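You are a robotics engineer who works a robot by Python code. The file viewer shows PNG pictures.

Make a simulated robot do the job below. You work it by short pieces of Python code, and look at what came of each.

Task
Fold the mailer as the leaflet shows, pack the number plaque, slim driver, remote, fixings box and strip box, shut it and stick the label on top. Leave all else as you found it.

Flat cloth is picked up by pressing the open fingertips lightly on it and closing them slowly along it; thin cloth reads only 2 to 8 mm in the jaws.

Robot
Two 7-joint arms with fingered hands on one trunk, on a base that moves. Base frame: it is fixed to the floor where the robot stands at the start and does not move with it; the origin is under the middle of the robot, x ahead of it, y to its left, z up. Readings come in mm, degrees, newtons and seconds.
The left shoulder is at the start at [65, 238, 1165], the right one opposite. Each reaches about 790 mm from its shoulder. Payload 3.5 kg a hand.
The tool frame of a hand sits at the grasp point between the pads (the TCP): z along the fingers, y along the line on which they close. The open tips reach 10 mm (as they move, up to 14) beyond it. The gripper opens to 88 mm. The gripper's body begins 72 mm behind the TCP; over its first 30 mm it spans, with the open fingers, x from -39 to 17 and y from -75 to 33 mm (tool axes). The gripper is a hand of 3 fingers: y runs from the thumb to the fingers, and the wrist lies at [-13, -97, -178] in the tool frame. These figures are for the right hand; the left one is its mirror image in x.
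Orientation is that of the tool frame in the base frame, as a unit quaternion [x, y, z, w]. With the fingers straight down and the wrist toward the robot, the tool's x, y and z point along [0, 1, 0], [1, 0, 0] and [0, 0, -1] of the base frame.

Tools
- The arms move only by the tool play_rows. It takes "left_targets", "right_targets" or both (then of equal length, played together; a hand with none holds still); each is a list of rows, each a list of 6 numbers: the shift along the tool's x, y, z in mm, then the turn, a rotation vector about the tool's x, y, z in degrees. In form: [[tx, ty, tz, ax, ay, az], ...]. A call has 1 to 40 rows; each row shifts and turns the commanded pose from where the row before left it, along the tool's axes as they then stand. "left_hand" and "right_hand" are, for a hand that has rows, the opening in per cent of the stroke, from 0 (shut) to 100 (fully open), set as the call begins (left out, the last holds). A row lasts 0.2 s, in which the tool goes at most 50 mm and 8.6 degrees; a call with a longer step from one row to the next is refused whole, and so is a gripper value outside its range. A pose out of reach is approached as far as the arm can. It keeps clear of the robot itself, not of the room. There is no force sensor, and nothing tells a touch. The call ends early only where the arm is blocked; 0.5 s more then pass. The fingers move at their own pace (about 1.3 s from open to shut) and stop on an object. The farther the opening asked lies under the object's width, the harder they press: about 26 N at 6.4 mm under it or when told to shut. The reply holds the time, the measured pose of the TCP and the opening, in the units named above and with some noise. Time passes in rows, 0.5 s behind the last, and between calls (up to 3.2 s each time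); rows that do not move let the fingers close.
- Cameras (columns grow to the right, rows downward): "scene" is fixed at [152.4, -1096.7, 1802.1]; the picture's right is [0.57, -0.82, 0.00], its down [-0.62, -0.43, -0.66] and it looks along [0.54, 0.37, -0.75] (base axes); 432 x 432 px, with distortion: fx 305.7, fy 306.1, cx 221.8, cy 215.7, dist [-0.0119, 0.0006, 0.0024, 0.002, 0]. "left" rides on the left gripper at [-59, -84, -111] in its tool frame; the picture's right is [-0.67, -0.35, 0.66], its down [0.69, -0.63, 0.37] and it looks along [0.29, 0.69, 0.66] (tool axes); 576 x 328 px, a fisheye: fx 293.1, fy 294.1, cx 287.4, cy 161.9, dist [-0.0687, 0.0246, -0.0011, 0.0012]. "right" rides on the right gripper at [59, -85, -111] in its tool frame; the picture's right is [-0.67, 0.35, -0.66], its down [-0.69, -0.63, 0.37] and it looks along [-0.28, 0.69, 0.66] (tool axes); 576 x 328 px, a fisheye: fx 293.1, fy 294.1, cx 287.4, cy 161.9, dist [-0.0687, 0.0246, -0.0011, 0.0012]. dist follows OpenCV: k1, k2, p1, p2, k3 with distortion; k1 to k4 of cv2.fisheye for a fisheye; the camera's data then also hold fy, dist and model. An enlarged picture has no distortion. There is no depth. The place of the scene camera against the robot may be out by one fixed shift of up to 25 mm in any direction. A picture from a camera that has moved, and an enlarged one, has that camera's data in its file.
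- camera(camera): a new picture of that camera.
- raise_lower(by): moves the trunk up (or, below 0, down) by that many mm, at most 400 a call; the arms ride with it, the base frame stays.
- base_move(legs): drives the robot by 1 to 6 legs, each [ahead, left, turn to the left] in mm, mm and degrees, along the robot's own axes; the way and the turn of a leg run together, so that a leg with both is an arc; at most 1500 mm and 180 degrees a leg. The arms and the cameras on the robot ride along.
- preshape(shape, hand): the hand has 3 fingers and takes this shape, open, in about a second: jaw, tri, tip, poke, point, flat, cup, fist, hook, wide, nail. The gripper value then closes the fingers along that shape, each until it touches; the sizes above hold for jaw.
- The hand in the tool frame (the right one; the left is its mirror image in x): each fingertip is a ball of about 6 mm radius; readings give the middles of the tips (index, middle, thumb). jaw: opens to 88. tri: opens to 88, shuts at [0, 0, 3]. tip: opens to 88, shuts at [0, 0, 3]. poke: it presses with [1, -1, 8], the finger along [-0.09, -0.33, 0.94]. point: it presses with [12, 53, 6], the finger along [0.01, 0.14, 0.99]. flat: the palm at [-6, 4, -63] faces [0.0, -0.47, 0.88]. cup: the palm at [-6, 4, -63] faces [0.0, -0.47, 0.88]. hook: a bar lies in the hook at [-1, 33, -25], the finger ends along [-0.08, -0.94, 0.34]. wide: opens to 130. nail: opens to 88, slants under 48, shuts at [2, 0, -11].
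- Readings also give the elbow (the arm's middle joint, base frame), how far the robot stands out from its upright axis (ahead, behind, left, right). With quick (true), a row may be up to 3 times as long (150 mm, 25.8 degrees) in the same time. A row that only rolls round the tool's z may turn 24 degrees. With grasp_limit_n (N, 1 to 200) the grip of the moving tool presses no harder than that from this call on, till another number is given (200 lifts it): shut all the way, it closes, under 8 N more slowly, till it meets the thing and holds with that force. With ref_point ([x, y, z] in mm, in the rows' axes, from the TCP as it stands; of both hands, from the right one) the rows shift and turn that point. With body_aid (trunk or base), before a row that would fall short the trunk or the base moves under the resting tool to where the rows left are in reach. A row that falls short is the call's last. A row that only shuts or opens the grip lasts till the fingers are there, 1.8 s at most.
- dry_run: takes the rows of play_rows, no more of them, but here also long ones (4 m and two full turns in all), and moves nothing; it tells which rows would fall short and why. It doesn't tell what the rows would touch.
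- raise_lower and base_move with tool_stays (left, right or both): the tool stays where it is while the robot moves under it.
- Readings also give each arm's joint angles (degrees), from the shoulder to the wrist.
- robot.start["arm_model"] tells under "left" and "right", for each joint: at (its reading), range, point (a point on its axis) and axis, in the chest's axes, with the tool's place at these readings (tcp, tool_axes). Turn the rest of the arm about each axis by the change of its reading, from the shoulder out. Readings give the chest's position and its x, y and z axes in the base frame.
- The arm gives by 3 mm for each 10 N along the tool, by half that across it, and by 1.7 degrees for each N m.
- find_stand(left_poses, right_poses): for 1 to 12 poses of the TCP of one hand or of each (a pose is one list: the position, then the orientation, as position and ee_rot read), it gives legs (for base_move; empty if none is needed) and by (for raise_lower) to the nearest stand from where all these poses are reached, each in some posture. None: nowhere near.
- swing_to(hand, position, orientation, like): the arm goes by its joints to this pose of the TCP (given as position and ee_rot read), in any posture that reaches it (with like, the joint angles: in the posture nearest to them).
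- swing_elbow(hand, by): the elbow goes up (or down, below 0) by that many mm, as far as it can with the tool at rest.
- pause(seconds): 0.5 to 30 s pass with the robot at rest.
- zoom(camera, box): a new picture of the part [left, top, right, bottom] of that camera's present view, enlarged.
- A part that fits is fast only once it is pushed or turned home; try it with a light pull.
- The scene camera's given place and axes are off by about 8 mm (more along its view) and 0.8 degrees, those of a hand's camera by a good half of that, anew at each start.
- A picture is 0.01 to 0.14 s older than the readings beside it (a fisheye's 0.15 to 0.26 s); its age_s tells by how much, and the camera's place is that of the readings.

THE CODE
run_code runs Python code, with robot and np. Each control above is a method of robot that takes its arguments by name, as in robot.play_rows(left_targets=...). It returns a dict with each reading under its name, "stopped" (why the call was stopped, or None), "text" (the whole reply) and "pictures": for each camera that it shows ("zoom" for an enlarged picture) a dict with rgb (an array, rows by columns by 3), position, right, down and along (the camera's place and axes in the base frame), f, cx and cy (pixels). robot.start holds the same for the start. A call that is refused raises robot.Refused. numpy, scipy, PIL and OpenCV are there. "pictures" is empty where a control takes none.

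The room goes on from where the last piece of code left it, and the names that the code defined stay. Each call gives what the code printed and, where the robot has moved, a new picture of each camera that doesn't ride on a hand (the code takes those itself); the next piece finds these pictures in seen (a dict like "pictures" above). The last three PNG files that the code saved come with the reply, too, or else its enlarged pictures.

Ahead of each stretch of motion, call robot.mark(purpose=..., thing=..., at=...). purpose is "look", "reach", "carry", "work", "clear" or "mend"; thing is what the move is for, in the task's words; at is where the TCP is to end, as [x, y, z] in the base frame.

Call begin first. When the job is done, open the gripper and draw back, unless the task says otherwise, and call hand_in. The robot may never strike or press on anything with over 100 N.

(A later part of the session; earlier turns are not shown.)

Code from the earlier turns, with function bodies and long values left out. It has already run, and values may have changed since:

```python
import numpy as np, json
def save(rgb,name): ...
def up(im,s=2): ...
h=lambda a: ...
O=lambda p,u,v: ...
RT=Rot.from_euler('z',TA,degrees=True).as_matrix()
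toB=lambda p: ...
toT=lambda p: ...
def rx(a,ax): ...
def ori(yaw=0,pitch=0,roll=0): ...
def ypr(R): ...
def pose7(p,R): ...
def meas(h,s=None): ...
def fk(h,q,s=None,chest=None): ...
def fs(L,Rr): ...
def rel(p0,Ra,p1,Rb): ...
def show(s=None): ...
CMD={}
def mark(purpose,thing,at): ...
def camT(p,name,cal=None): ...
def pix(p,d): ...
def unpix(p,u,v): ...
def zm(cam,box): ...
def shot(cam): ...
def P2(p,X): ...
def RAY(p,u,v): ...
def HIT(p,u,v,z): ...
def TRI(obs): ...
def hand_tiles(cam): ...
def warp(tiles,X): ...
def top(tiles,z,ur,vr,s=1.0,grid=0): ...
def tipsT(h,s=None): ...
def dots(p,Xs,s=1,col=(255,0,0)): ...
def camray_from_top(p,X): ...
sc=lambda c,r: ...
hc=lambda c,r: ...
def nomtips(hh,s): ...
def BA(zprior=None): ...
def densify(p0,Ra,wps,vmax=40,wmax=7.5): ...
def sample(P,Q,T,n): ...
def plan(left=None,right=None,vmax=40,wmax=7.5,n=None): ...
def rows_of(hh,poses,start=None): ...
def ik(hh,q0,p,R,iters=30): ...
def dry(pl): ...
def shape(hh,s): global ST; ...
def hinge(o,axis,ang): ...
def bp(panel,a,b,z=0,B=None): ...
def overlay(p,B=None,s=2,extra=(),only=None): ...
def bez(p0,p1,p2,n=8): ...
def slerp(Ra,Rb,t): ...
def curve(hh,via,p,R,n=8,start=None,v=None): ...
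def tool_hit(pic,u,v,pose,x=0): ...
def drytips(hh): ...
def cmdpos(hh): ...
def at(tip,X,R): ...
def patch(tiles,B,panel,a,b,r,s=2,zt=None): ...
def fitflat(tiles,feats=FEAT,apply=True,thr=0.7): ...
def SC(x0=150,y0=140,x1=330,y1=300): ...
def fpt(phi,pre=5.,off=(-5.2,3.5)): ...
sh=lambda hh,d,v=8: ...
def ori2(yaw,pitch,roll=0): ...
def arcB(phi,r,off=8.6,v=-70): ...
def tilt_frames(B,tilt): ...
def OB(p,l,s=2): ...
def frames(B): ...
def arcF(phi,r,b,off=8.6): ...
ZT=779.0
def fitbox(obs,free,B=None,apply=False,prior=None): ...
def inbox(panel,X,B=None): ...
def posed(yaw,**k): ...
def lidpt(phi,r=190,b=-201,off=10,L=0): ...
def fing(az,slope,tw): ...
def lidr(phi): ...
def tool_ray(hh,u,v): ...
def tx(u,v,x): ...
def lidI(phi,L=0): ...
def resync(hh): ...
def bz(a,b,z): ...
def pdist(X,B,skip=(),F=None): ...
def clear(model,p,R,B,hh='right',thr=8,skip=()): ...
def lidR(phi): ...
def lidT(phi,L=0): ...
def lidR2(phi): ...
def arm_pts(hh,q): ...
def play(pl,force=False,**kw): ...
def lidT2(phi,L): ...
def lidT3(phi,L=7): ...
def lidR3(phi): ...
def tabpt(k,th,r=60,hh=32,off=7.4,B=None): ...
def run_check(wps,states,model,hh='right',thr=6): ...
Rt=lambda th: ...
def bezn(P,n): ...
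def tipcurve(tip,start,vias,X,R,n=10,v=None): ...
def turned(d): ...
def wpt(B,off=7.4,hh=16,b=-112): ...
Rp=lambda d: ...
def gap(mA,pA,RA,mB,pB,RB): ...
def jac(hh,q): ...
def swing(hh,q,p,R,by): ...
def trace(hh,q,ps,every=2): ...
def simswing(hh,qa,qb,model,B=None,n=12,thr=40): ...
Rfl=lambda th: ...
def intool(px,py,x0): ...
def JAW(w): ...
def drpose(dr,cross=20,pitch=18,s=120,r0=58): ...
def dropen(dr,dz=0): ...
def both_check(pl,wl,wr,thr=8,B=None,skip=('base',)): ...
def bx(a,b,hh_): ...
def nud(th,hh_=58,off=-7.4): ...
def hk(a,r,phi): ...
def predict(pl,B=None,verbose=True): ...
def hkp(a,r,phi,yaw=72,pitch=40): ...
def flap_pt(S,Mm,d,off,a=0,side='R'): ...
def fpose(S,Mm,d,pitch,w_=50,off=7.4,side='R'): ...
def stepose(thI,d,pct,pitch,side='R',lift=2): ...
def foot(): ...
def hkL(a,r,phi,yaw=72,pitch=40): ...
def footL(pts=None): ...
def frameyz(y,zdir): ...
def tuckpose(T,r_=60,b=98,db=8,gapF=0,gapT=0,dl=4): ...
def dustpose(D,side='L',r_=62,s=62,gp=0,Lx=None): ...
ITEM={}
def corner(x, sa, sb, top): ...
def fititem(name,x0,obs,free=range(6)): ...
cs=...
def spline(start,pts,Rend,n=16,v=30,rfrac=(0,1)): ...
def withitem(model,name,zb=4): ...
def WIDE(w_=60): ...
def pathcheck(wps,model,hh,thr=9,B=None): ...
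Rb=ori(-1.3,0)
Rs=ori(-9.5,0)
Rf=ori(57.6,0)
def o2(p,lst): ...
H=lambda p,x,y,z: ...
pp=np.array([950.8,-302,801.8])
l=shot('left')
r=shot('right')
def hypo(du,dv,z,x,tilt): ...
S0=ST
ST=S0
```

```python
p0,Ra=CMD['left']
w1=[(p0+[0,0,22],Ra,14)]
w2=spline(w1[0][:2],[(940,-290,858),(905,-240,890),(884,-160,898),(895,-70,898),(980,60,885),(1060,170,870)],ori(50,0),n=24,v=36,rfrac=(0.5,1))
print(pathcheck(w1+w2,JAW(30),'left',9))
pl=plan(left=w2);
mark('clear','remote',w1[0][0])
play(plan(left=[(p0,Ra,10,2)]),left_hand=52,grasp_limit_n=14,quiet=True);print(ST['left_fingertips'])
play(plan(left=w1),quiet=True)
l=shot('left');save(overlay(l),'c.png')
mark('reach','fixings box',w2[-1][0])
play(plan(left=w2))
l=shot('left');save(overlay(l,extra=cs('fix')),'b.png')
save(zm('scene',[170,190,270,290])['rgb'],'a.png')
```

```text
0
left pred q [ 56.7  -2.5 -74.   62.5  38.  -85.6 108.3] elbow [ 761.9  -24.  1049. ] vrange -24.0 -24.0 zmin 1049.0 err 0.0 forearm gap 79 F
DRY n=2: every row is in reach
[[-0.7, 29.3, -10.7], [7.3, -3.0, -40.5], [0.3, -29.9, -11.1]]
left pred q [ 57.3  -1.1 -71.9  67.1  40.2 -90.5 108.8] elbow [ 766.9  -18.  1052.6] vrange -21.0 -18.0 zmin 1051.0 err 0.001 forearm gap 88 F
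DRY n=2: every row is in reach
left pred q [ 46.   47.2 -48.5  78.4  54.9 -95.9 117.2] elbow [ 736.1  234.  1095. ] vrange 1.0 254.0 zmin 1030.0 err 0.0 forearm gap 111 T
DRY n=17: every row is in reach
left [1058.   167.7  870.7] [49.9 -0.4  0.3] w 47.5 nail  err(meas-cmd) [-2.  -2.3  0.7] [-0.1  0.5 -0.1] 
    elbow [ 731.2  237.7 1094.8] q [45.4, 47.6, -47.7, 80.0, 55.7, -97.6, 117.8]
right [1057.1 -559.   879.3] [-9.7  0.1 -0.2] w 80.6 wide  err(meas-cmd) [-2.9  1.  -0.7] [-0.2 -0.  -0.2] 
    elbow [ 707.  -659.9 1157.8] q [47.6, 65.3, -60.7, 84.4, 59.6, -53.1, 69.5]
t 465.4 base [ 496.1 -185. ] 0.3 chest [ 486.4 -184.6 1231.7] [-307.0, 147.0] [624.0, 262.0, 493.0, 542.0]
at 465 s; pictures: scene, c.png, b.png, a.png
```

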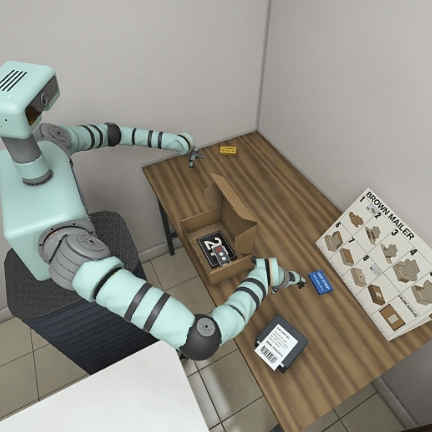

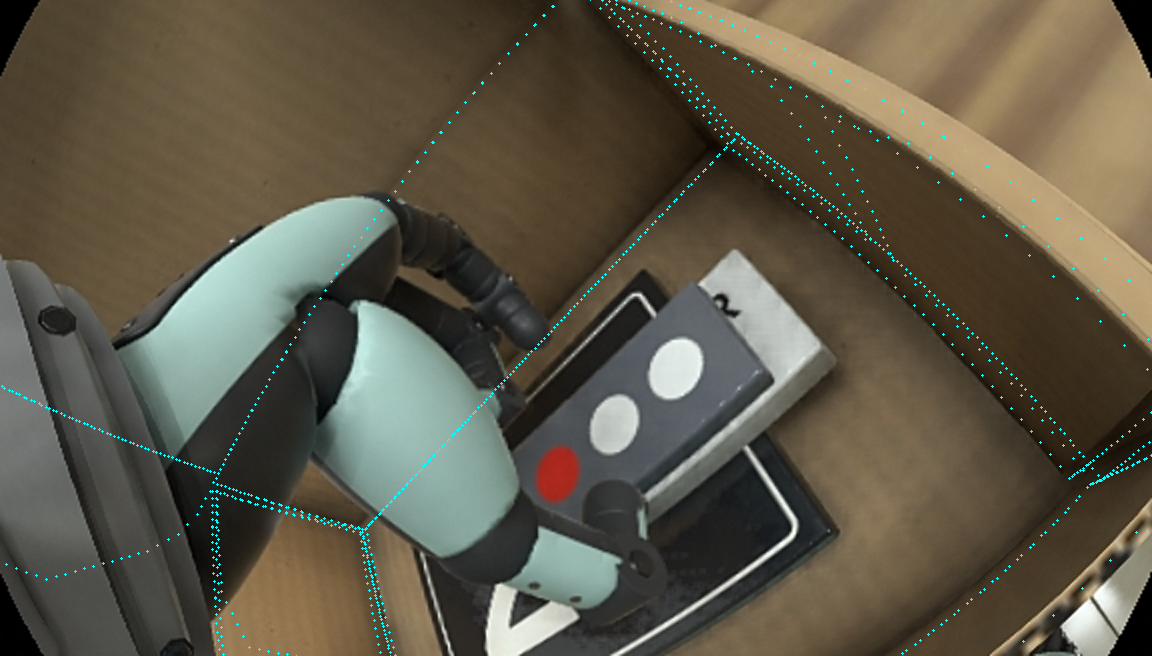

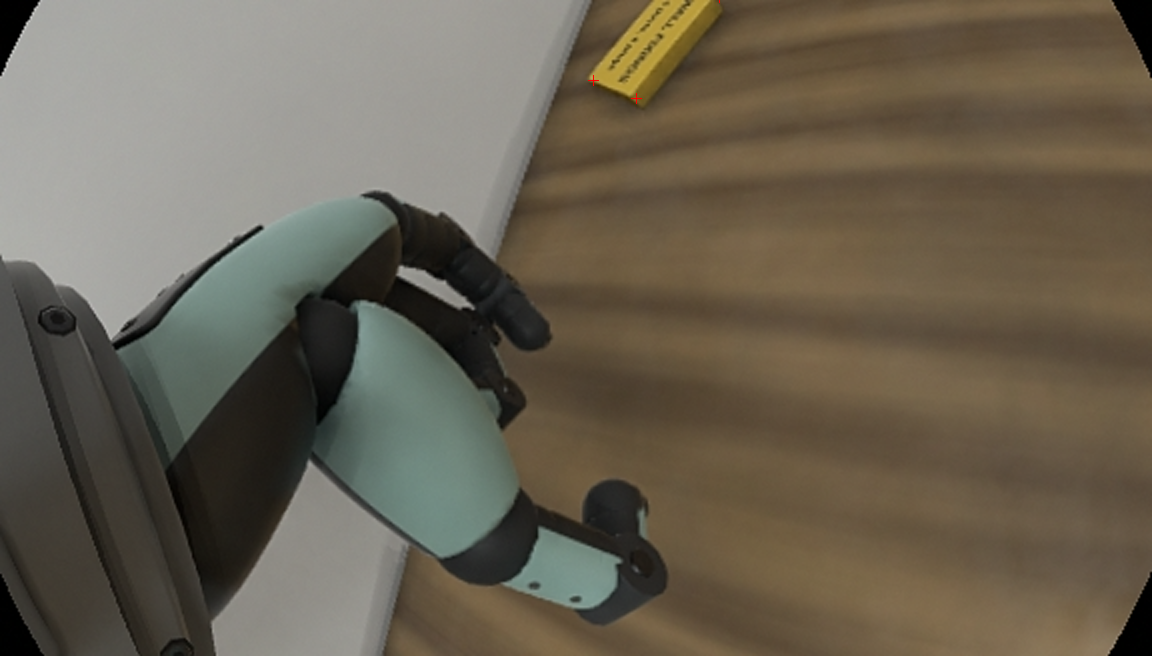

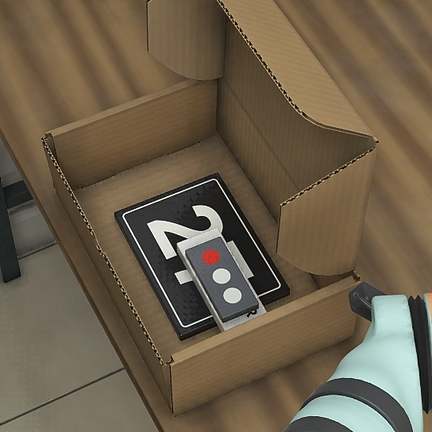

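```python
S0=ST;qq={h:np.array(ST[h+'_joint angles']) for h in('left','right')}
for dz in range(0,201,25):
    ST=hypo(0,0,1232-dz,-11+dz*0.32,3.5+dz*0.054)
    o=''
    for h in qq:
        qq[h],e=ik(h,qq[h],*CMD[h]);P=fk(h,qq[h])[0];o+=' %s el %s d %.0f'%(h[0],P[3].round(),np.linalg.norm(P[5]-P[1]))
    print(dz,o)
ST=S0
```

```text
0  l el [ 736.  234. 1094.] d 491 r el [ 710. -655. 1153.] d 481
25  l el [ 739.  245. 1076.] d 474 r el [ 711. -666. 1143.] d 464
50  l el [ 744.  255. 1059.] d 458 r el [ 711. -674. 1133.] d 449
75  l el [ 749.  263. 1042.] d 443 r el [ 712. -682. 1123.] d 434
100  l el [ 755.  270. 1026.] d 430 r el [ 713. -687. 1113.] d 421
125  l el [ 761.  277. 1012.] d 417 r el [ 713. -692. 1103.] d 409
150  l el [768. 282. 998.] d 406 r el [ 713. -696. 1092.] d 399
175  l el [776. 288. 987.] d 396 r el [ 713. -698. 1081.] d 390
200  l el [783. 293. 978.] d 388 r el [ 714. -700. 1069.] d 383
at 465 s; pictures: none, as the robot has not moved
```

```python
s0=shot('scene')
mark('reach','fixings box',CMD['left'][0])
ST=robot.raise_lower(by=-130,tool_stays='both');print(ST['stopped'])
resync('left');resync('right');show();print(ST['chest axes'])
s=shot('scene');save(np.hstack([up(s0['rgb'],2),up(s['rgb'],2)]),'a.png')
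print(fs([(np.array([1297.4,275.4,789]),Rf)],[(np.array([1226.3,-567.8,789]),Rs)]))
```

```text
None
left meas [1057.9  165.6  871.7] dry [1057.5  167.   870.9]
right meas [1056.7 -560.5  881. ] dry [1057.3 -560.9  879.8]
left [1057.9  165.6  871.7] [49.8 -0.3  0.2] w 47.5 nail  err(meas-cmd) [ 0.2 -0.7  0.4] [0. 0. 0.] 
    elbow [ 757.1  283.8 1012.4] q [54.7, 62.7, -36.3, 104.0, 81.7, -125.5, 131.9]
right [1056.7 -560.5  881. ] [-9.8  0.2 -0.2] w 80.6 wide  err(meas-cmd) [-0.3  0.2  0.6] [0. 0. 0.] 
    elbow [ 710.2 -698.2 1105.7] q [59.3, 86.3, -52.8, 106.5, 77.5, -67.3, 74.7]
t 468.0 base [ 496.1 -185. ] 0.3 chest [ 529.6 -183.2 1096.3] [-177.0, 277.0] [624.0, 262.0, 539.0, 581.0]
[[0.8661, -0.4558, -0.2053], [0.4658, 0.8849, 0.0003], [0.1815, -0.0959, 0.9787]]
legs: [[150.0, 75.0, 0.0]]
by: -100.0
at 468 s; pictures: scene, a.png
```

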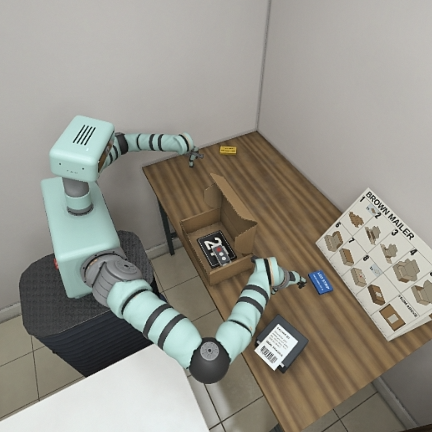

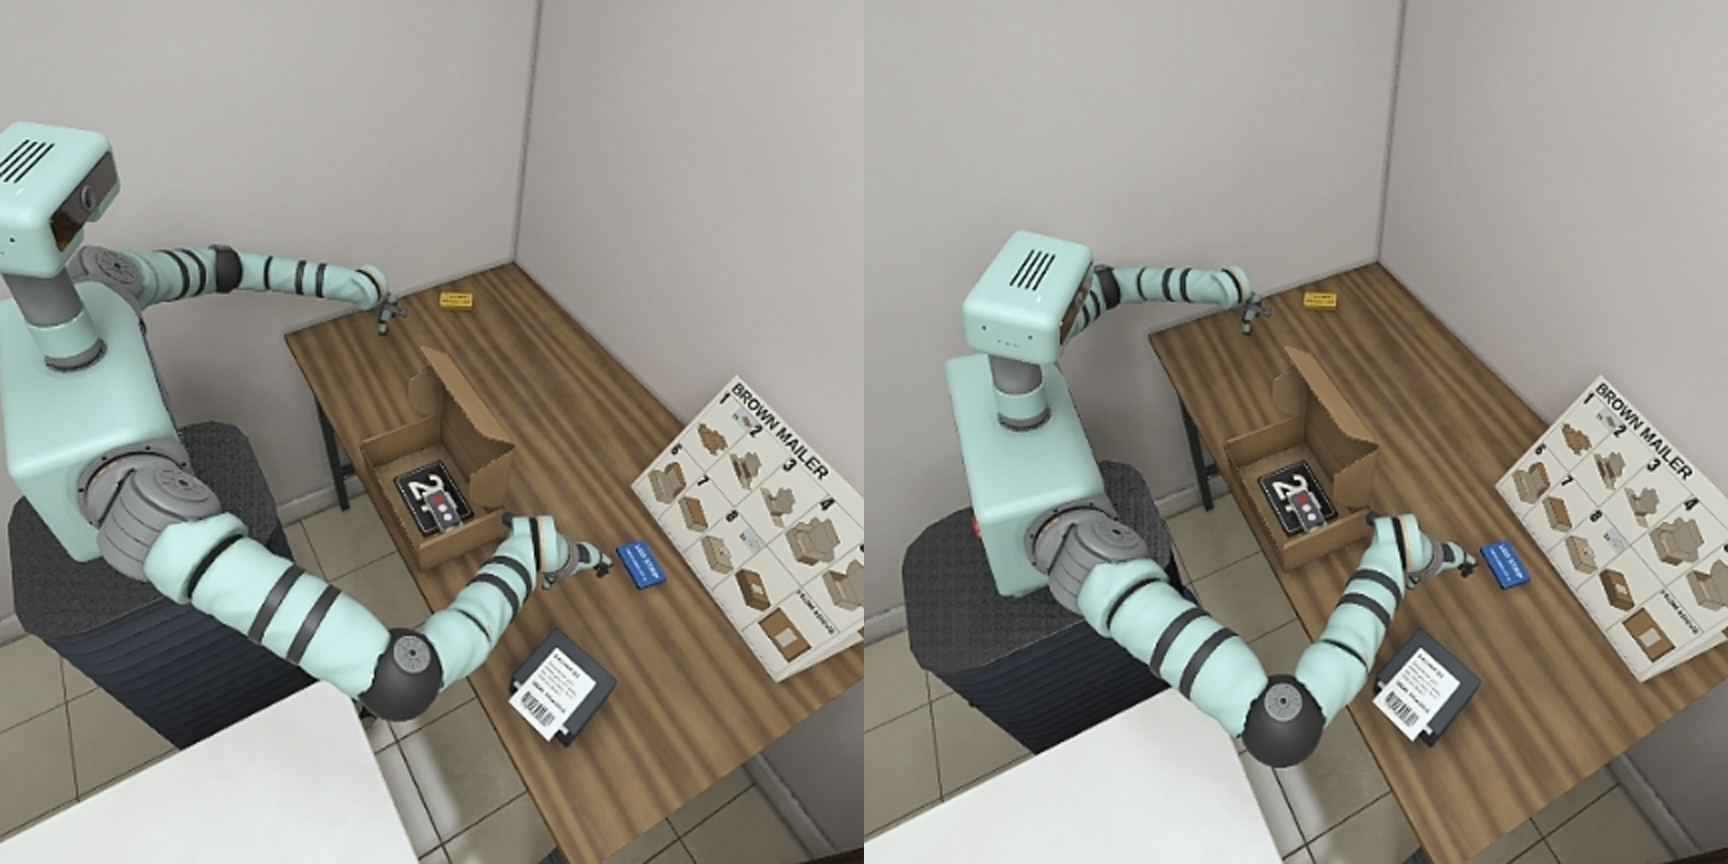

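```python
for du in(110,130,150):
    print(du)
    pl=plan(left=[(np.array([1292-du,270,830.]),Rf),(np.array([1297.4-du,275.4,789]),Rf)],right=[(np.array([1225.6-du,-566.2,830]),Rs),(np.array([1225.6-du,-566.2,789]),Rs)])
    predict(pl);dry(pl)
```

```text
110
left pred q [ 69.7  43.5 -42.   38.2  53.7 -81.1  92.2] elbow [ 840.2  189.9 1005.3] vrange 190.0 273.0 zmin 1001.0 err 0.0 forearm gap 146 table
right pred q [ 57.6  69.7 -56.   84.3  68.2 -57.4  64.4] elbow [ 756.6 -660.5 1035.6] vrange -688.0 -661.0 zmin 1036.0 err 0.0 forearm gap 152 table
DRY n=6: every row is in reach
130
left pred q [ 64.3  48.  -40.2  50.6  55.6 -87.3  98. ] elbow [819.3 217.3 994.7] vrange 217.0 274.0 zmin 995.0 err 0.0 forearm gap 143 table
right pred q [ 55.4  73.  -55.9  90.   66.7 -57.4  68.1] elbow [ 742.6 -671.2 1041.7] vrange -689.0 -671.0 zmin 1042.0 err 0.0 forearm gap 153 table
DRY n=5: every row is in reach
150
left pred q [ 59.8  51.5 -38.9  60.   57.5 -91.6 102.5] elbow [800.7 237.9 988.6] vrange 238.0 277.0 zmin 989.0 err 0.0 forearm gap 142 table
right pred q [ 53.2  76.1 -55.8  95.3  65.  -57.3  71.6] elbow [ 729.  -680.6 1048.7] vrange -691.0 -681.0 zmin 1049.0 err 0.0 forearm gap 154 table
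DRY n=5: every row is in reach
at 468 s; pictures: scene
```

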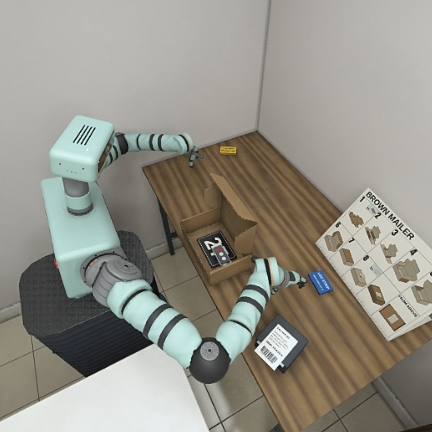

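```python
mark('reach','fixings box',CMD['left'][0]+[118,-4,0])
ST=robot.base_move(legs=[[118,-4,0]]);print(ST['stopped'])
shape('left','jaw')
resync('left');resync('right');show()
l=shot('left');save(overlay(l,extra=cs('fix')),'c.png')
r=shot('right');save(overlay(r,extra=cs('strip')),'b.png')
```

```text
None
left jaw [[-5.3, 50.2, 1.4], [10.3, 44.7, 3.6], [-0.9, -50.1, 0.3]] 86.4
left meas [1173.4  163.1  870.2] dry [1174.2  163.2  870.5]
right meas [1173.3 -564.   880.3] dry [1172.8 -565.2  879.8]
left [1173.4  163.1  870.2] [49.9 -0.2  0.3] w 86.4 jaw  err(meas-cmd) [-0.4 -0.  -0.1] [0. 0. 0.] 
    elbow [ 877.6  275.7 1011.6] q [54.7, 62.6, -36.3, 103.9, 81.6, -125.5, 131.8]
right [1173.3 -564.   880.3] [-9.8  0.1 -0.2] w 80.6 wide  err(meas-cmd) [0.2 0.6 0.2] [0. 0. 0.] 
    elbow [ 825.1 -698.9 1103.8] q [59.2, 86.3, -52.8, 106.5, 77.4, -67.2, 74.7]
t 470.6 base [ 610.3 -187.3] 0.1 chest [ 643.2 -188.1 1097.3] [-177.0, 277.0] [623.0, 265.0, 539.0, 581.0]
at 471 s; pictures: scene, c.png, b.png
```

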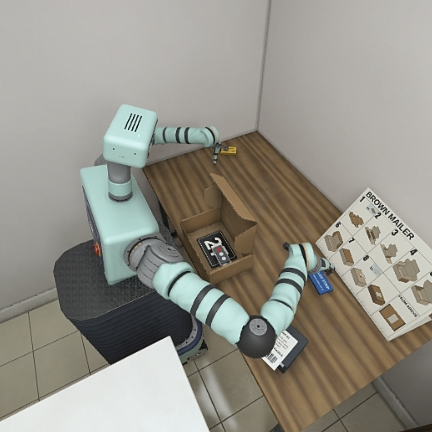

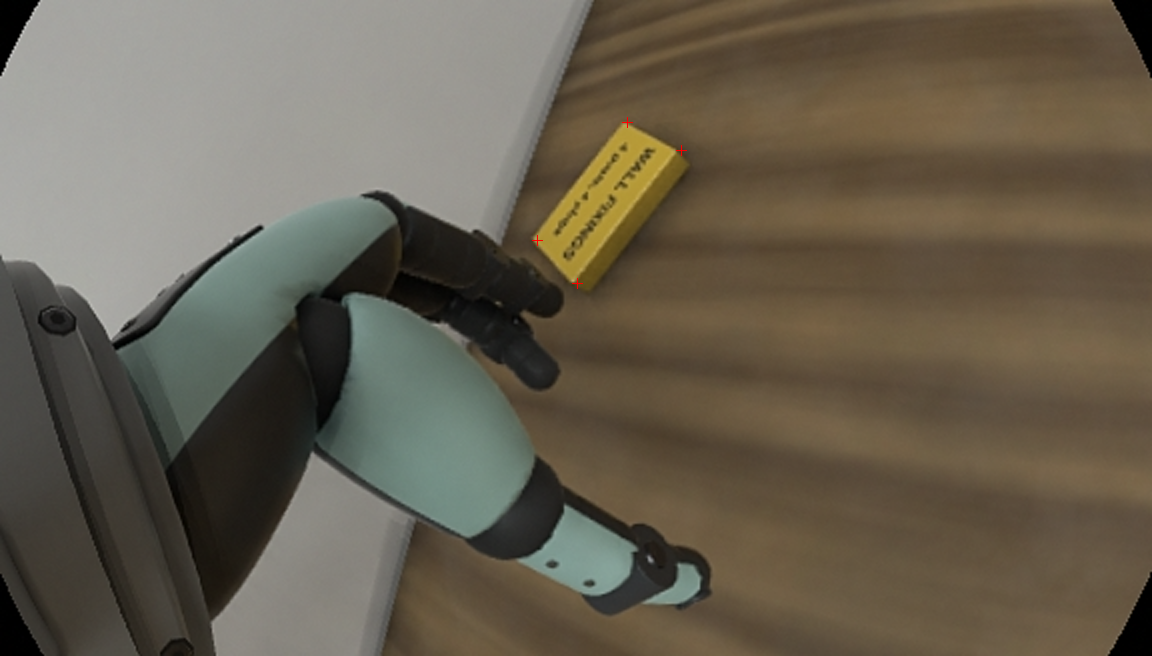

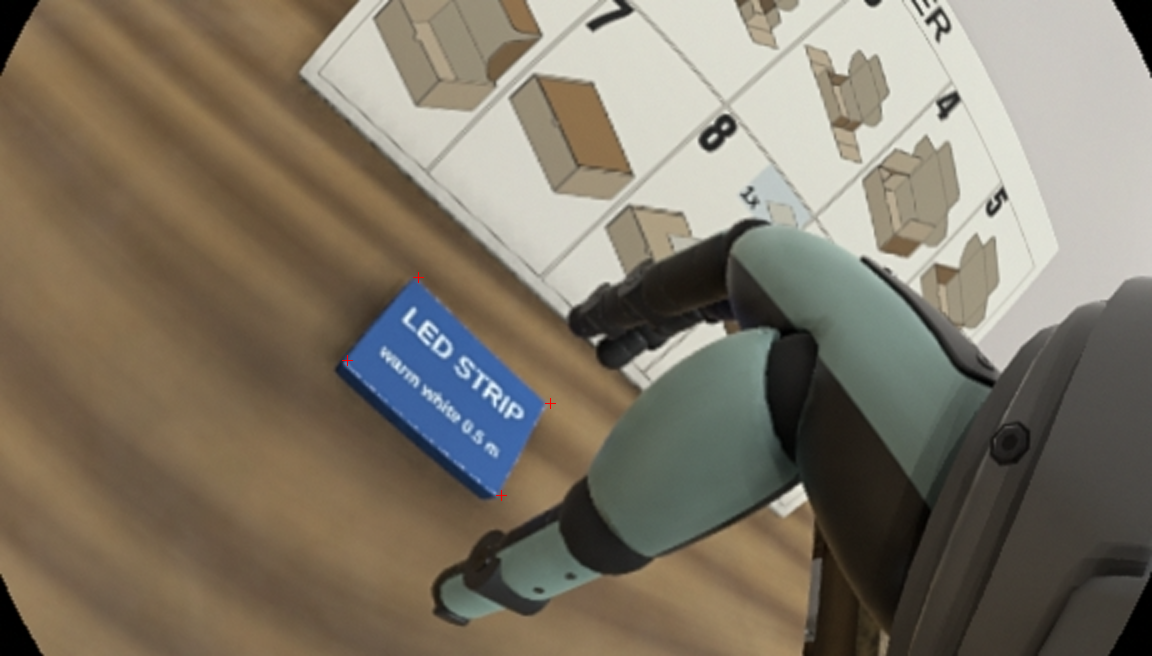

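```python
fititem('fix',ITEM['fix'],[(l,627,121,1,-1,1),(l,678,150,-1,-1,1),(l,690,164,-1,-1,0),(l,532,240,1,1,1),(l,578,288,-1,1,1),(l,591,291,-1,1,0)],free=[0,1,2,5])
fititem('strip',ITEM['strip'],[(r,415,279,1,1,1),(r,343,361,-1,1,1),(r,335,371,-1,1,0),(r,546,404,1,-1,1),(r,497,493,-1,-1,1)],free=[0,1,2])
xf,xs=ITEM['fix'],ITEM['strip'];Rf=ori(xf[2],0);Rs=ori(xs[2],0)
gf=np.r_[xf[:2]+[0.5,0.8],789.3];gs=np.r_[xs[:2]+[0.8,0.3],789.6]
wl=spline(CMD['left'],[(1255,236,850),gf+[-2,-1,30]],Rf,n=10,v=28)+[(gf,Rf,11)]
wr=spline(CMD['right'],[(1212,-565,852),gs+[-1,0,30]],Rs,n=10,v=15)+[(gs,Rs,11)]
pl=plan(left=wl,right=wr);predict(pl);dry(pl)
```

```text
fix [1297.3  277.1   57.7   52.1   85.2   12.2] res [1.6 0.4 0.8 1.8 2.6 1. ]
strip [1224.6 -565.2   -9.2   54.4   84.5   13.8] res [1.  0.3 1.  0.7 1.4]
left pred q [ 69.   44.4 -41.9  39.   54.  -80.9  91.9] elbow [ 950.7  190.2 1005.7] vrange 190.0 270.0 zmin 1006.0 err 0.001 forearm gap 146 table
right pred q [ 57.3  69.9 -56.   85.9  67.5 -57.9  65.8] elbow [ 868.9 -666.2 1036.5] vrange -693.0 -666.0 zmin 1037.0 err 0.001 forearm gap 152 table
DRY n=10: every row is in reach
at 471 s; pictures: scene
```

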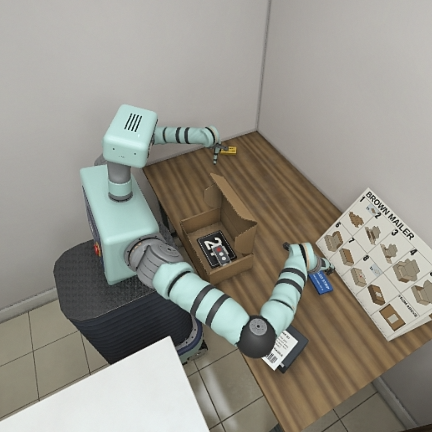

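```python
mark('reach','fixings box',gf)
play(pl,left_hand=86,right_hand=60)
l=shot('left');save(overlay(l,extra=cs('fix')),'c.png')
r=shot('right');save(overlay(r,extra=cs('strip')),'b.png')
print(tipsT('left'),tipsT('right'))
```

```text
left pred q [ 69.   44.4 -41.9  39.   54.  -80.9  91.9] elbow [ 950.7  190.2 1005.7] vrange 190.0 270.0 zmin 1006.0 err 0.001 forearm gap 146 table
right pred q [ 57.3  69.9 -56.   85.9  67.5 -57.9  65.8] elbow [ 868.9 -666.2 1036.5] vrange -693.0 -666.0 zmin 1037.0 err 0.001 forearm gap 152 table
DRY n=10: every row is in reach
left [1297.7  277.7  789.9] [57.5 -0.1  0.1] w 76.6 jaw  err(meas-cmd) [-0.1 -0.1  0.6] [ 0.   0.1 -0.3] 
    elbow [ 946.8  195.6 1008.5] q [68.1, 45.3, -40.8, 41.2, 54.2, -82.2, 92.2]
right [1224.9 -564.2  790.6] [-9.3  0.2 -0.1] w 78.2 wide  err(meas-cmd) [-0.5  0.7  1. ] [-0.1 -0.2 -0.1] 
    elbow [ 863.5 -669.9 1037.6] q [56.7, 70.5, -55.2, 87.6, 66.9, -58.9, 67.2]
t 473.7 base [ 610.3 -187.4] 0.1 chest [ 643.3 -187.7 1097.3] [-177.0, 277.0] [729.0, 265.0, 525.0, 547.0]
[[1324.9  311.8  786.9]
 [1313.   319.3  787. ]
 [1273.6  239.5  787. ]] [[1268.2 -566.3  786.2]
 [1267.4 -580.6  787.8]
 [1181.1 -557.3  788.3]]
at 474 s; pictures: scene, c.png, b.png
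```

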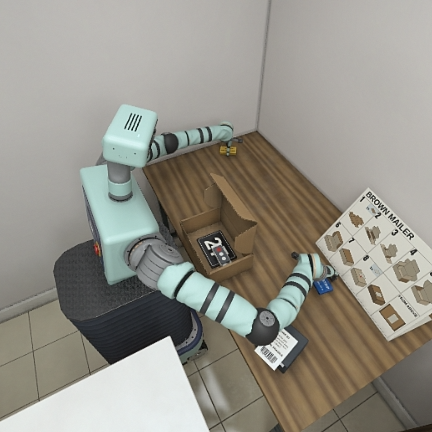

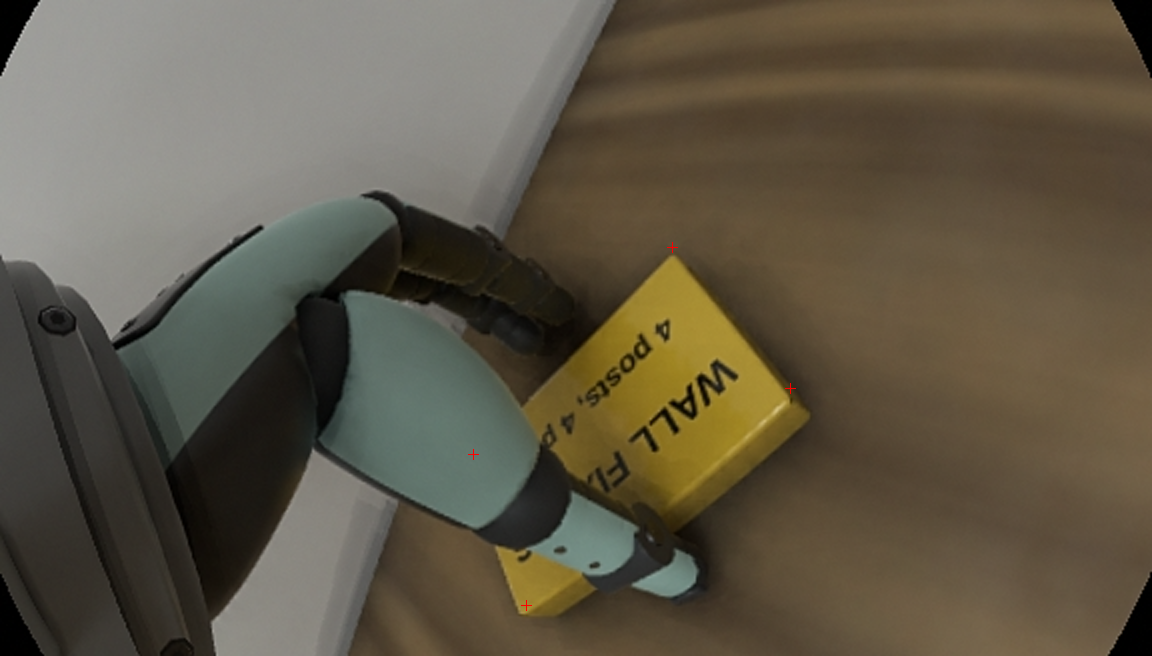

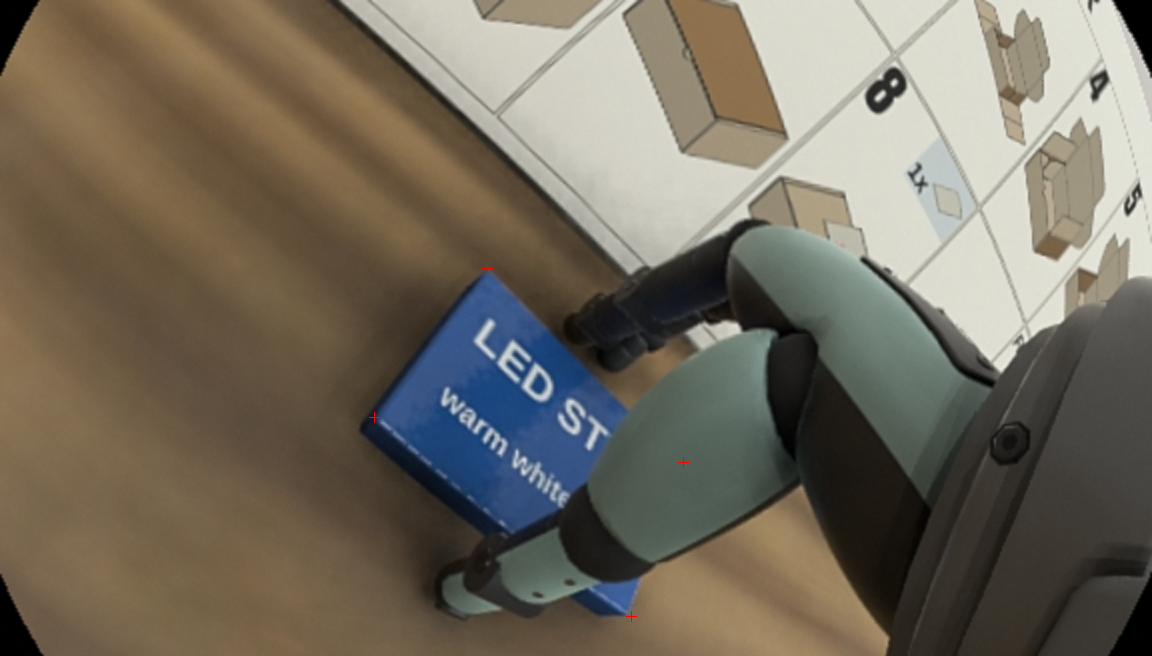

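```python
play(plan(left=[(gf,Rf,10,1)],right=[(gs,Rs,10,1)]),left_hand=0,right_hand=0,grasp_limit_n=13)
print(ST['left_fingertips'],ST['right_fingertips'])
ZG={'left':meas('left')[0][2],'right':meas('right')[0][2]}
wl=[(gf+[-1,-1,16],Rf,12)];wl+=spline(wl[0][:2],[(1265,235,815),(1185,110,818)],ori(20,0),n=10,v=30)
wr=[(gs+[-1,0,16],Rs,12)];wr+=spline(wr[0][:2],[(1205,-562,815),(1150,-548,818)],ori(-5,0),n=10,v=12)
pl=plan(left=wl,right=wr)
if predict(pl) and dry(pl):
    mark('carry','fixings box',wl[-1][0]);play(pl)
    l=shot('left');save(overlay(l),'c.png')
    r=shot('right');save(overlay(r),'b.png')
```

```text
left pred q [ 68.9  44.3 -41.2  39.1  53.6 -81.1  91.8] elbow [ 950.7  190.3 1004.8] vrange 190.0 190.0 zmin 1005.0 err 0.001 forearm gap 146 table
right pred q [ 56.9  69.8 -55.4  85.9  67.4 -58.2  65.7] elbow [ 868.5 -665.9 1035.3] vrange -666.0 -666.0 zmin 1035.0 err 0.0 forearm gap 152 table
DRY n=1: every row is in reach
left [1297.7  278.   789.9] [57.5 -0.1  0.1] w 45.5 jaw  err(meas-cmd) [-0.1  0.1  0.6] [ 0.   0.1 -0.3] 
    elbow [ 946.8  195.6 1008.5] q [68.1, 45.4, -40.8, 41.3, 54.2, -82.3, 92.2]
right [1225.1 -563.8  790.7] [-9.3  0.1 -0.1] w 56.9 wide  err(meas-cmd) [-0.3  1.1  1.1] [-0.1 -0.1 -0.1] 
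    elbow [ 863.5 -669.9 1037.6] q [56.8, 70.5, -55.2, 87.5, 67.1, -58.9, 67.0]
t 475.8 base [ 610.3 -187.3] 0.1 chest [ 643.5 -187.6 1097.3] [-177.0, 277.0] [728.0, 265.0, 519.0, 547.0]
[[-4.7, 25.4, 2.5], [9.4, 25.6, 2.5], [0.8, -34.7, 2.1]] [[4.6, 38.1, 5.2], [-8.6, 34.0, 2.5], [1.3, -26.8, 1.6]]
left pred q [ 49.5  58.9 -38.6 103.6  63.6 -95.5  95.5] elbow [869.2 272.4 980.3] vrange 196.0 272.0 zmin 980.0 err 0.0 forearm gap 151 table
right pred q [ 50.8  83.1 -53.5 108.4  66.1 -59.3  74.5] elbow [ 818.8 -699.9 1074.7] vrange -700.0 -668.0 zmin 1041.0 err 0.001 forearm gap 153 DR
DRY n=9: every row is in reach
left pred q [ 49.5  58.9 -38.6 103.6  63.6 -95.5  95.5] elbow [869.2 272.4 980.3] vrange 196.0 272.0 zmin 980.0 err 0.0 forearm gap 151 table
right pred q [ 50.8  83.1 -53.5 108.4  66.1 -59.3  74.5] elbow [ 818.8 -699.9 1074.7] vrange -700.0 -668.0 zmin 1041.0 err 0.001 forearm gap 153 DR
DRY n=9: every row is in reach
left [1184.4  109.8  819.6] [20.3 -0.1 -0.1] w 45.3 jaw  err(meas-cmd) [-0.6 -0.2  1.6] [-0.1  0.   0.3] 
    elbow [867.  275.7 988.3] q [49.7, 60.6, -39.0, 105.2, 64.7, -95.6, 96.7]
right [1150.  -549.4  819.6] [-4.9 -0.2  0.1] w 57.2 wide  err(meas-cmd) [ 0.  -1.4  1.6] [0.1 0.2 0.1] 
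    elbow [ 816.8 -700.9 1076.5] q [50.6, 83.9, -52.7, 109.4, 66.9, -60.1, 74.7]
t 478.8 base [ 610.3 -187.3] 0.1 chest [ 644.3 -186.6 1095.9] [-177.0, 277.0] [627.0, 265.0, 537.0, 584.0]
at 479 s; pictures: scene, c.png, b.png
```

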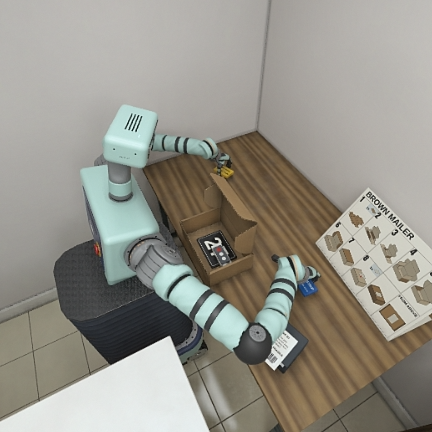

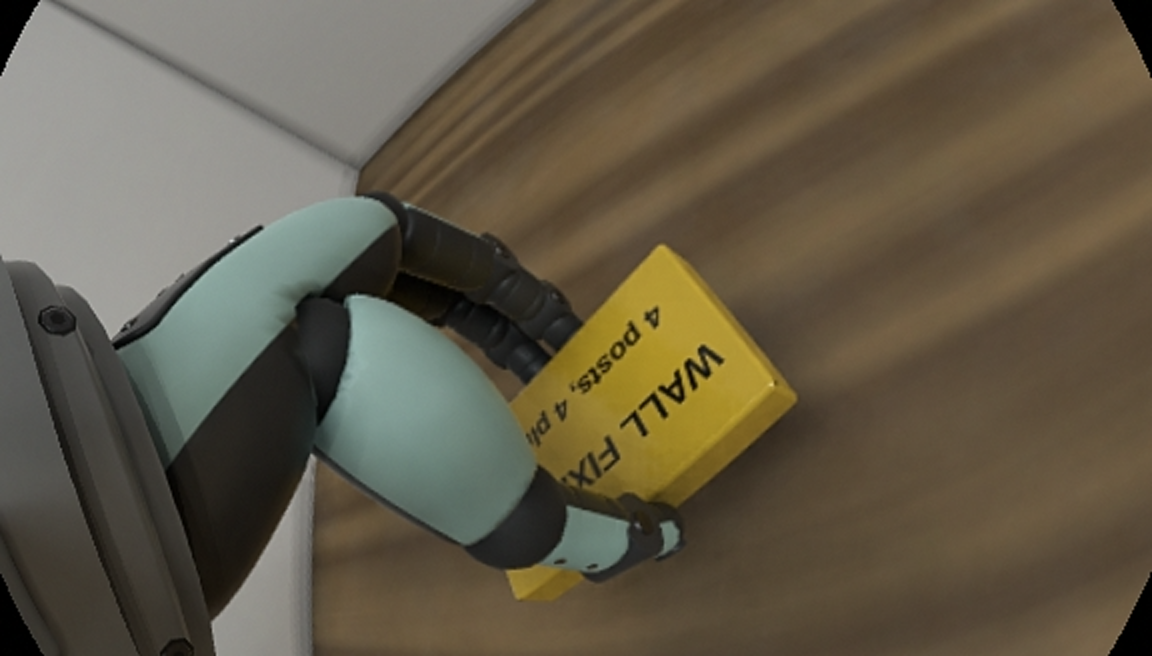

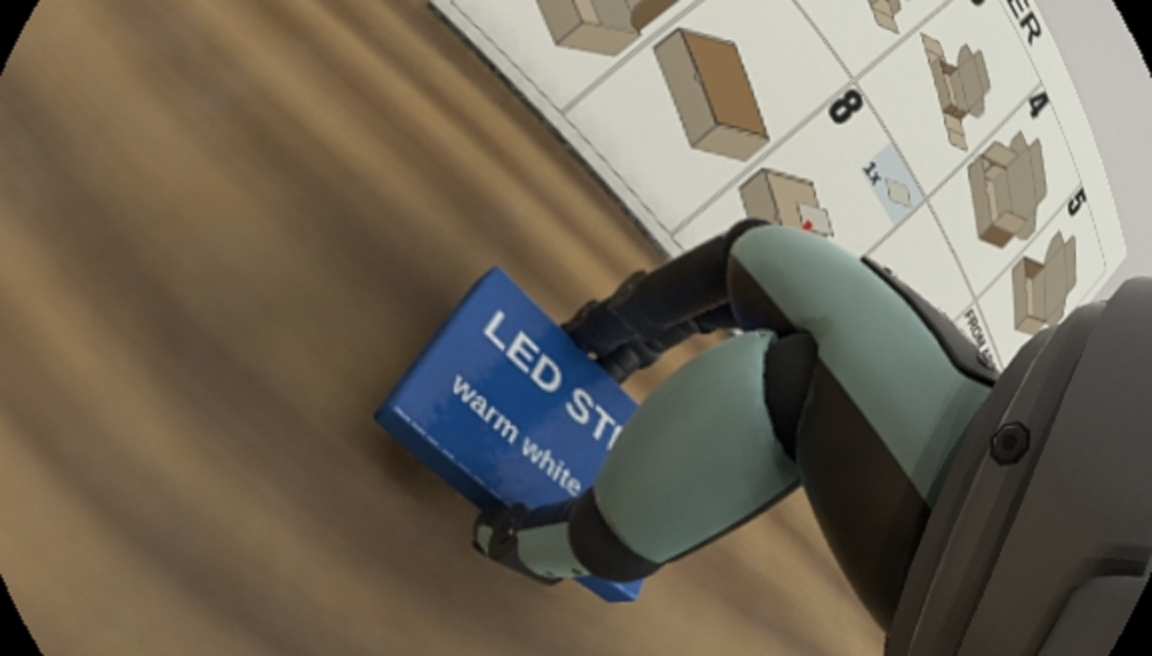

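```python
mark('carry','fixings box',CMD['left'][0]+[0,0,130])
ST=robot.raise_lower(by=130);print(ST['stopped']);show()
mark('carry','fixings box',meas('left')[0]+[-115,0,0])
ST=robot.base_move(legs=[[-115,0,0]]);print(ST['stopped'])
resync('left');resync('right');show()
l=shot('left');save(overlay(l),'c.png')
r=shot('right');save(overlay(r),'b.png')
```

```text
None
left [1185.3  108.7  947.5] [20.1  0.2  0. ] w 45.3 jaw  err(meas-cmd) [  0.3  -1.3 129.5] [ 0.1 -0.1  0.1] 
    elbow [ 840.7  235.6 1090.6] q [42.7, 46.6, -32.9, 91.6, 57.6, -94.9, 84.7]
right [1151.  -549.6  946. ] [-5.  -0.1  0.1] w 56.6 wide  err(meas-cmd) [  1.   -1.6 128. ] [ 0.1  0.1 -0. ] 
    elbow [ 795.8 -683.4 1168.3] q [42.7, 70.6, -47.0, 97.3, 67.8, -64.6, 65.5]
t 481.0 base [ 610.3 -187.3] 0.1 chest [ 601.7 -188.9 1232.1] [-307.0, 147.0] [628.0, 265.0, 498.0, 566.0]
None
left meas [1069.9  110.3  949.2] dry [1069.3  110.2  948.9]
right meas [1035.1 -549.4  948. ] dry [1036.3 -548.5  947.6]
left [1069.9  110.3  949.2] [20.1  0.1 -0.1] w 45.4 jaw  err(meas-cmd) [0.3 0.  0.2] [0. 0. 0.] 
    elbow [ 728.4  233.6 1091.3] q [42.9, 46.6, -32.8, 91.4, 58.0, -94.9, 84.5]
right [1035.1 -549.4  948. ] [-4.9  0.1 -0.1] w 56.7 wide  err(meas-cmd) [-0.6 -0.4  0.2] [0. 0. 0.] 
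    elbow [ 684.5 -682.8 1167.9] q [42.8, 70.7, -46.9, 97.4, 67.8, -64.7, 65.5]
t 482.8 base [ 494.7 -190.1] 0.0 chest [ 484.6 -188.8 1232.1] [-307.0, 147.0] [627.0, 263.0, 498.0, 566.0]
at 483 s; pictures: scene, c.png, b.png
```

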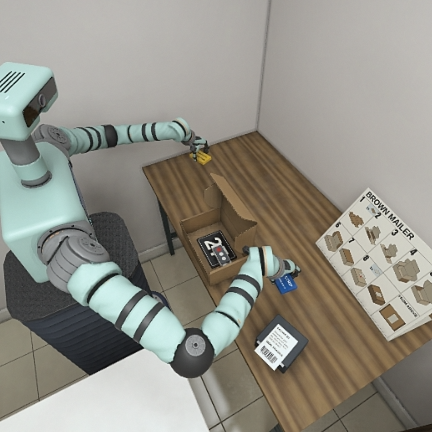

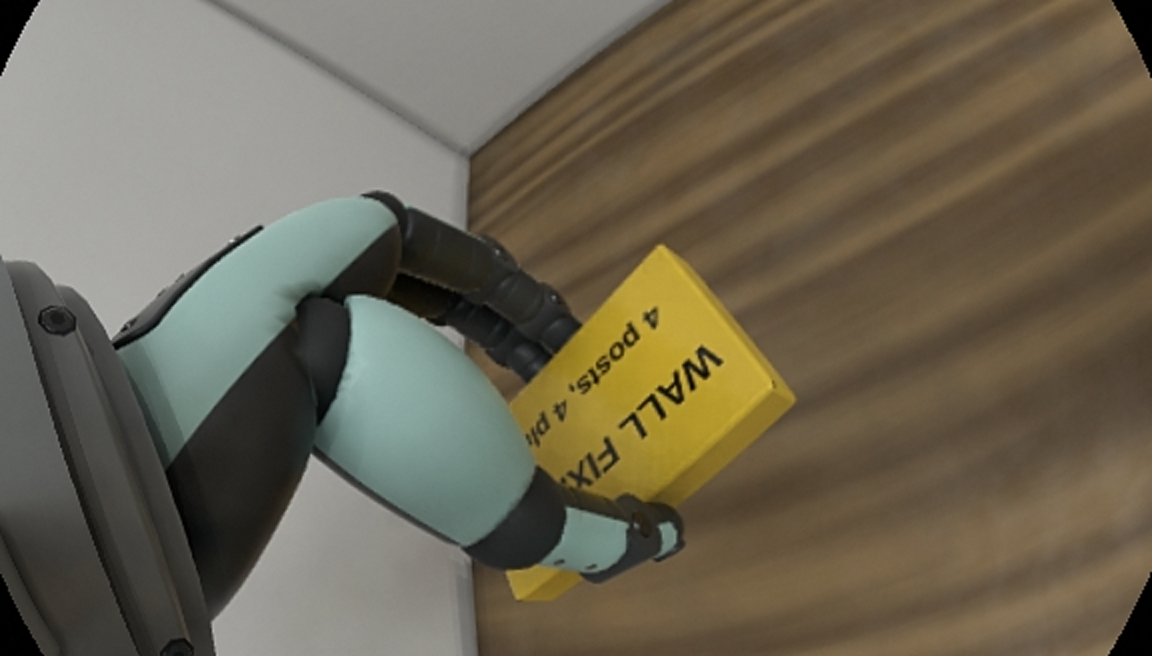

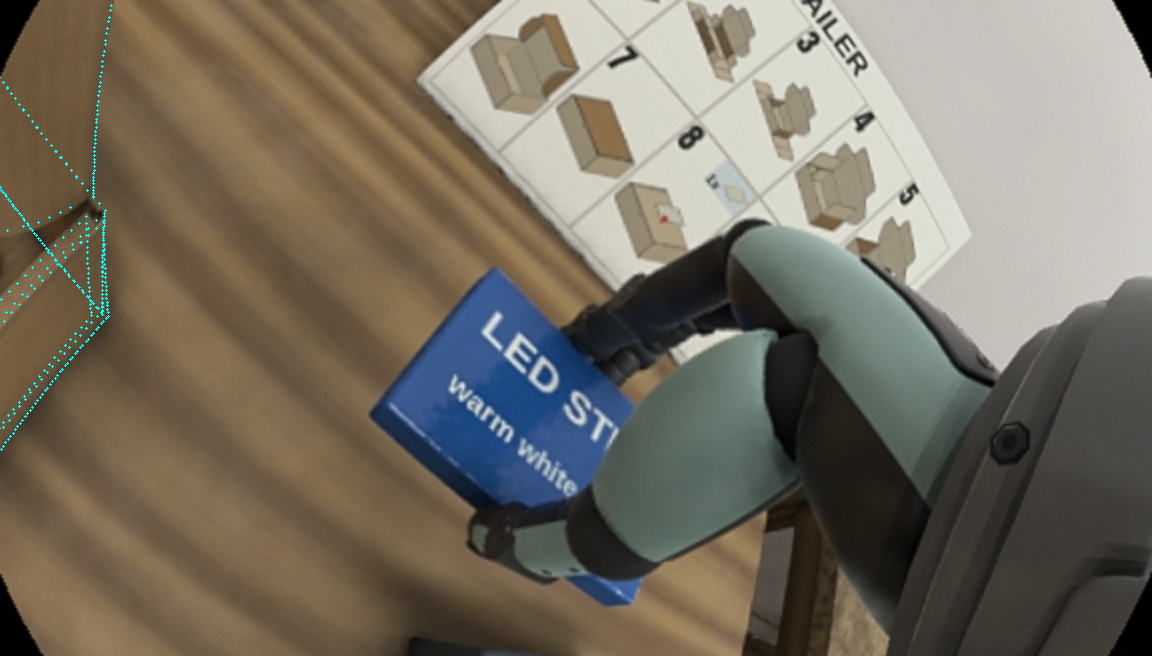

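```python
p0,Ra=CMD['left']
pp=bp('base',7,58,0);pp[2]=801.8;print(pp)
w2=spline((p0,Ra),[(970,20,925),(895,-70,907),(882,-135,905),(900,-182,899),(940,-198,866),(pp[0],pp[1],826)],Rb,n=28,v=30,rfrac=(0.0,0.45))
M=withitem(JAW(32),'fix',11)
print(pathcheck(w2+[(pp,Rb)],M,'left',9))
pl=plan(left=w2)
if predict(pl) and dry(pl):
    mark('carry','fixings box',pp)
    play(pl)
    l=shot('left');save(overlay(l),'c.png')
    save(zm('scene',[170,190,270,290])['rgb'],'a.png')
```

```text
[ 957.6 -200.2  801.8]
0
left pred q [ 44.5  14.6 -61.7  87.1  36.  -93.8  99.2] elbow [ 741.6   75.7 1016.3] vrange 76.0 242.0 zmin 994.0 err 0.0 forearm gap 82 DL
DRY n=16: every row is in reach
left pred q [ 44.5  14.6 -61.7  87.1  36.  -93.8  99.2] elbow [ 741.6   75.7 1016.3] vrange 76.0 242.0 zmin 994.0 err 0.0 forearm gap 82 DL
DRY n=16: every row is in reach
left [ 958.2 -201.6  826.6] [-1.3 -0.1 -0.2] w 45.4 jaw  err(meas-cmd) [ 0.6 -1.5  0.6] [-0.2  0.1 -0. ] 
    elbow [ 742.    74.8 1012.2] q [43.6, 14.4, -60.6, 88.2, 35.6, -94.8, 98.9]
right [1035.9 -549.9  949. ] [-4.8 -0.   0. ] w 56.7 wide  err(meas-cmd) [ 0.3 -1.   1.2] [0.1 0.1 0.1] 
    elbow [ 683.  -686.  1168.6] q [42.8, 70.9, -46.9, 97.7, 67.8, -64.9, 65.8]
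t 486.7 base [ 495.  -190.2] 0.0 chest [ 486.1 -190.4 1231.9] [-307.0, 147.0] [598.0, 263.0, 326.0, 567.0]
at 487 s; pictures: scene, c.png, a.png
```

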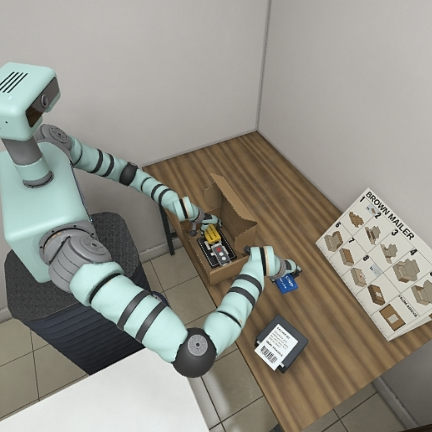

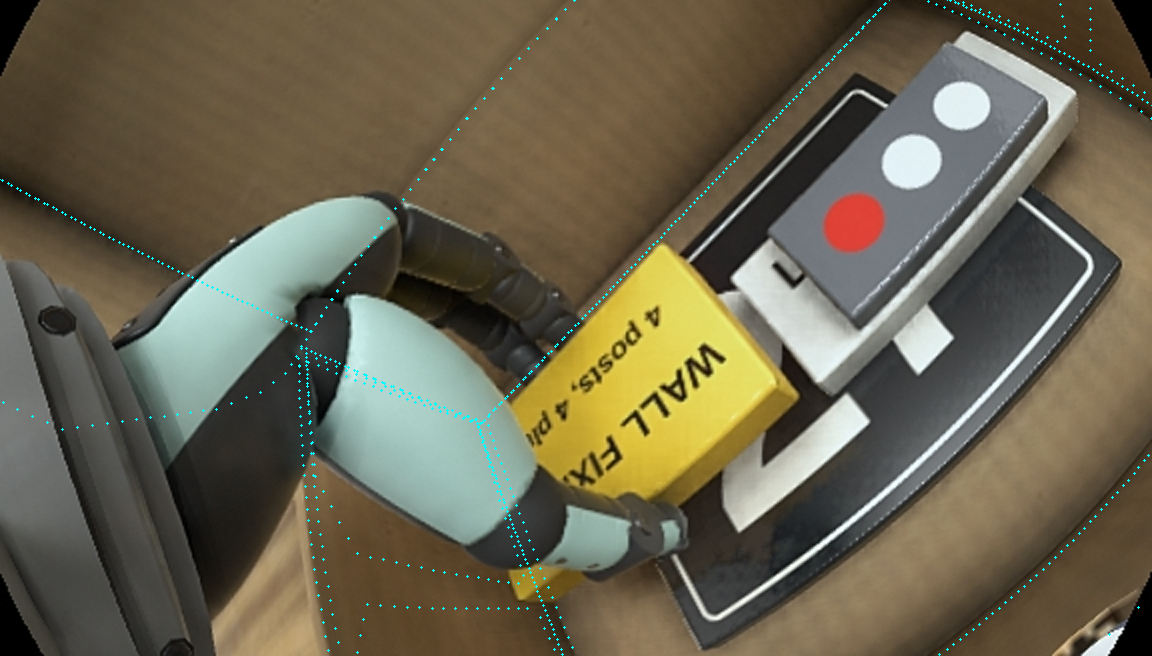

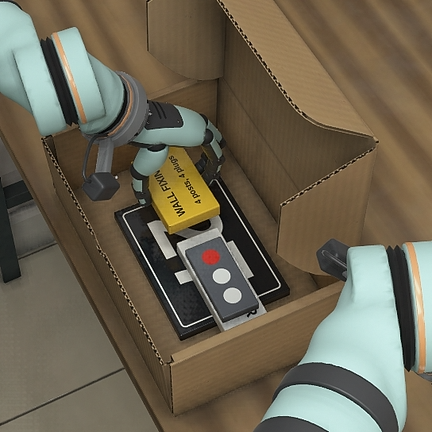

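```python
pm=meas('left')[0]
for x,y in((731,277),(815,379)): print('driver',H(l,x,y,807))
print('plaque',H(l,702,648,792),H(l,1118,262,792),H(l,855,74,792))
for x,y in((663,243),(779,383),(515,600)): print('fix',H(l,x,y,pm[2]+1.5))
print(H(l,798,399,pm[2]-11))
```

```text
driver [ 976.8 -249.4  807. ]
driver [ 936.3 -247.9  807. ]
plaque [ 903.2 -179.4  792. ] [ 899.  -328.3  792. ] [1008.5 -332.1  792. ]
fix [ 984.1 -243.8  828.1]
fix [ 931.4 -242.9  828.1]
fix [ 933.1 -156.5  828.1]
[ 931.6 -242.6  815.6]
at 487 s; pictures: none, as the robot has not moved
```

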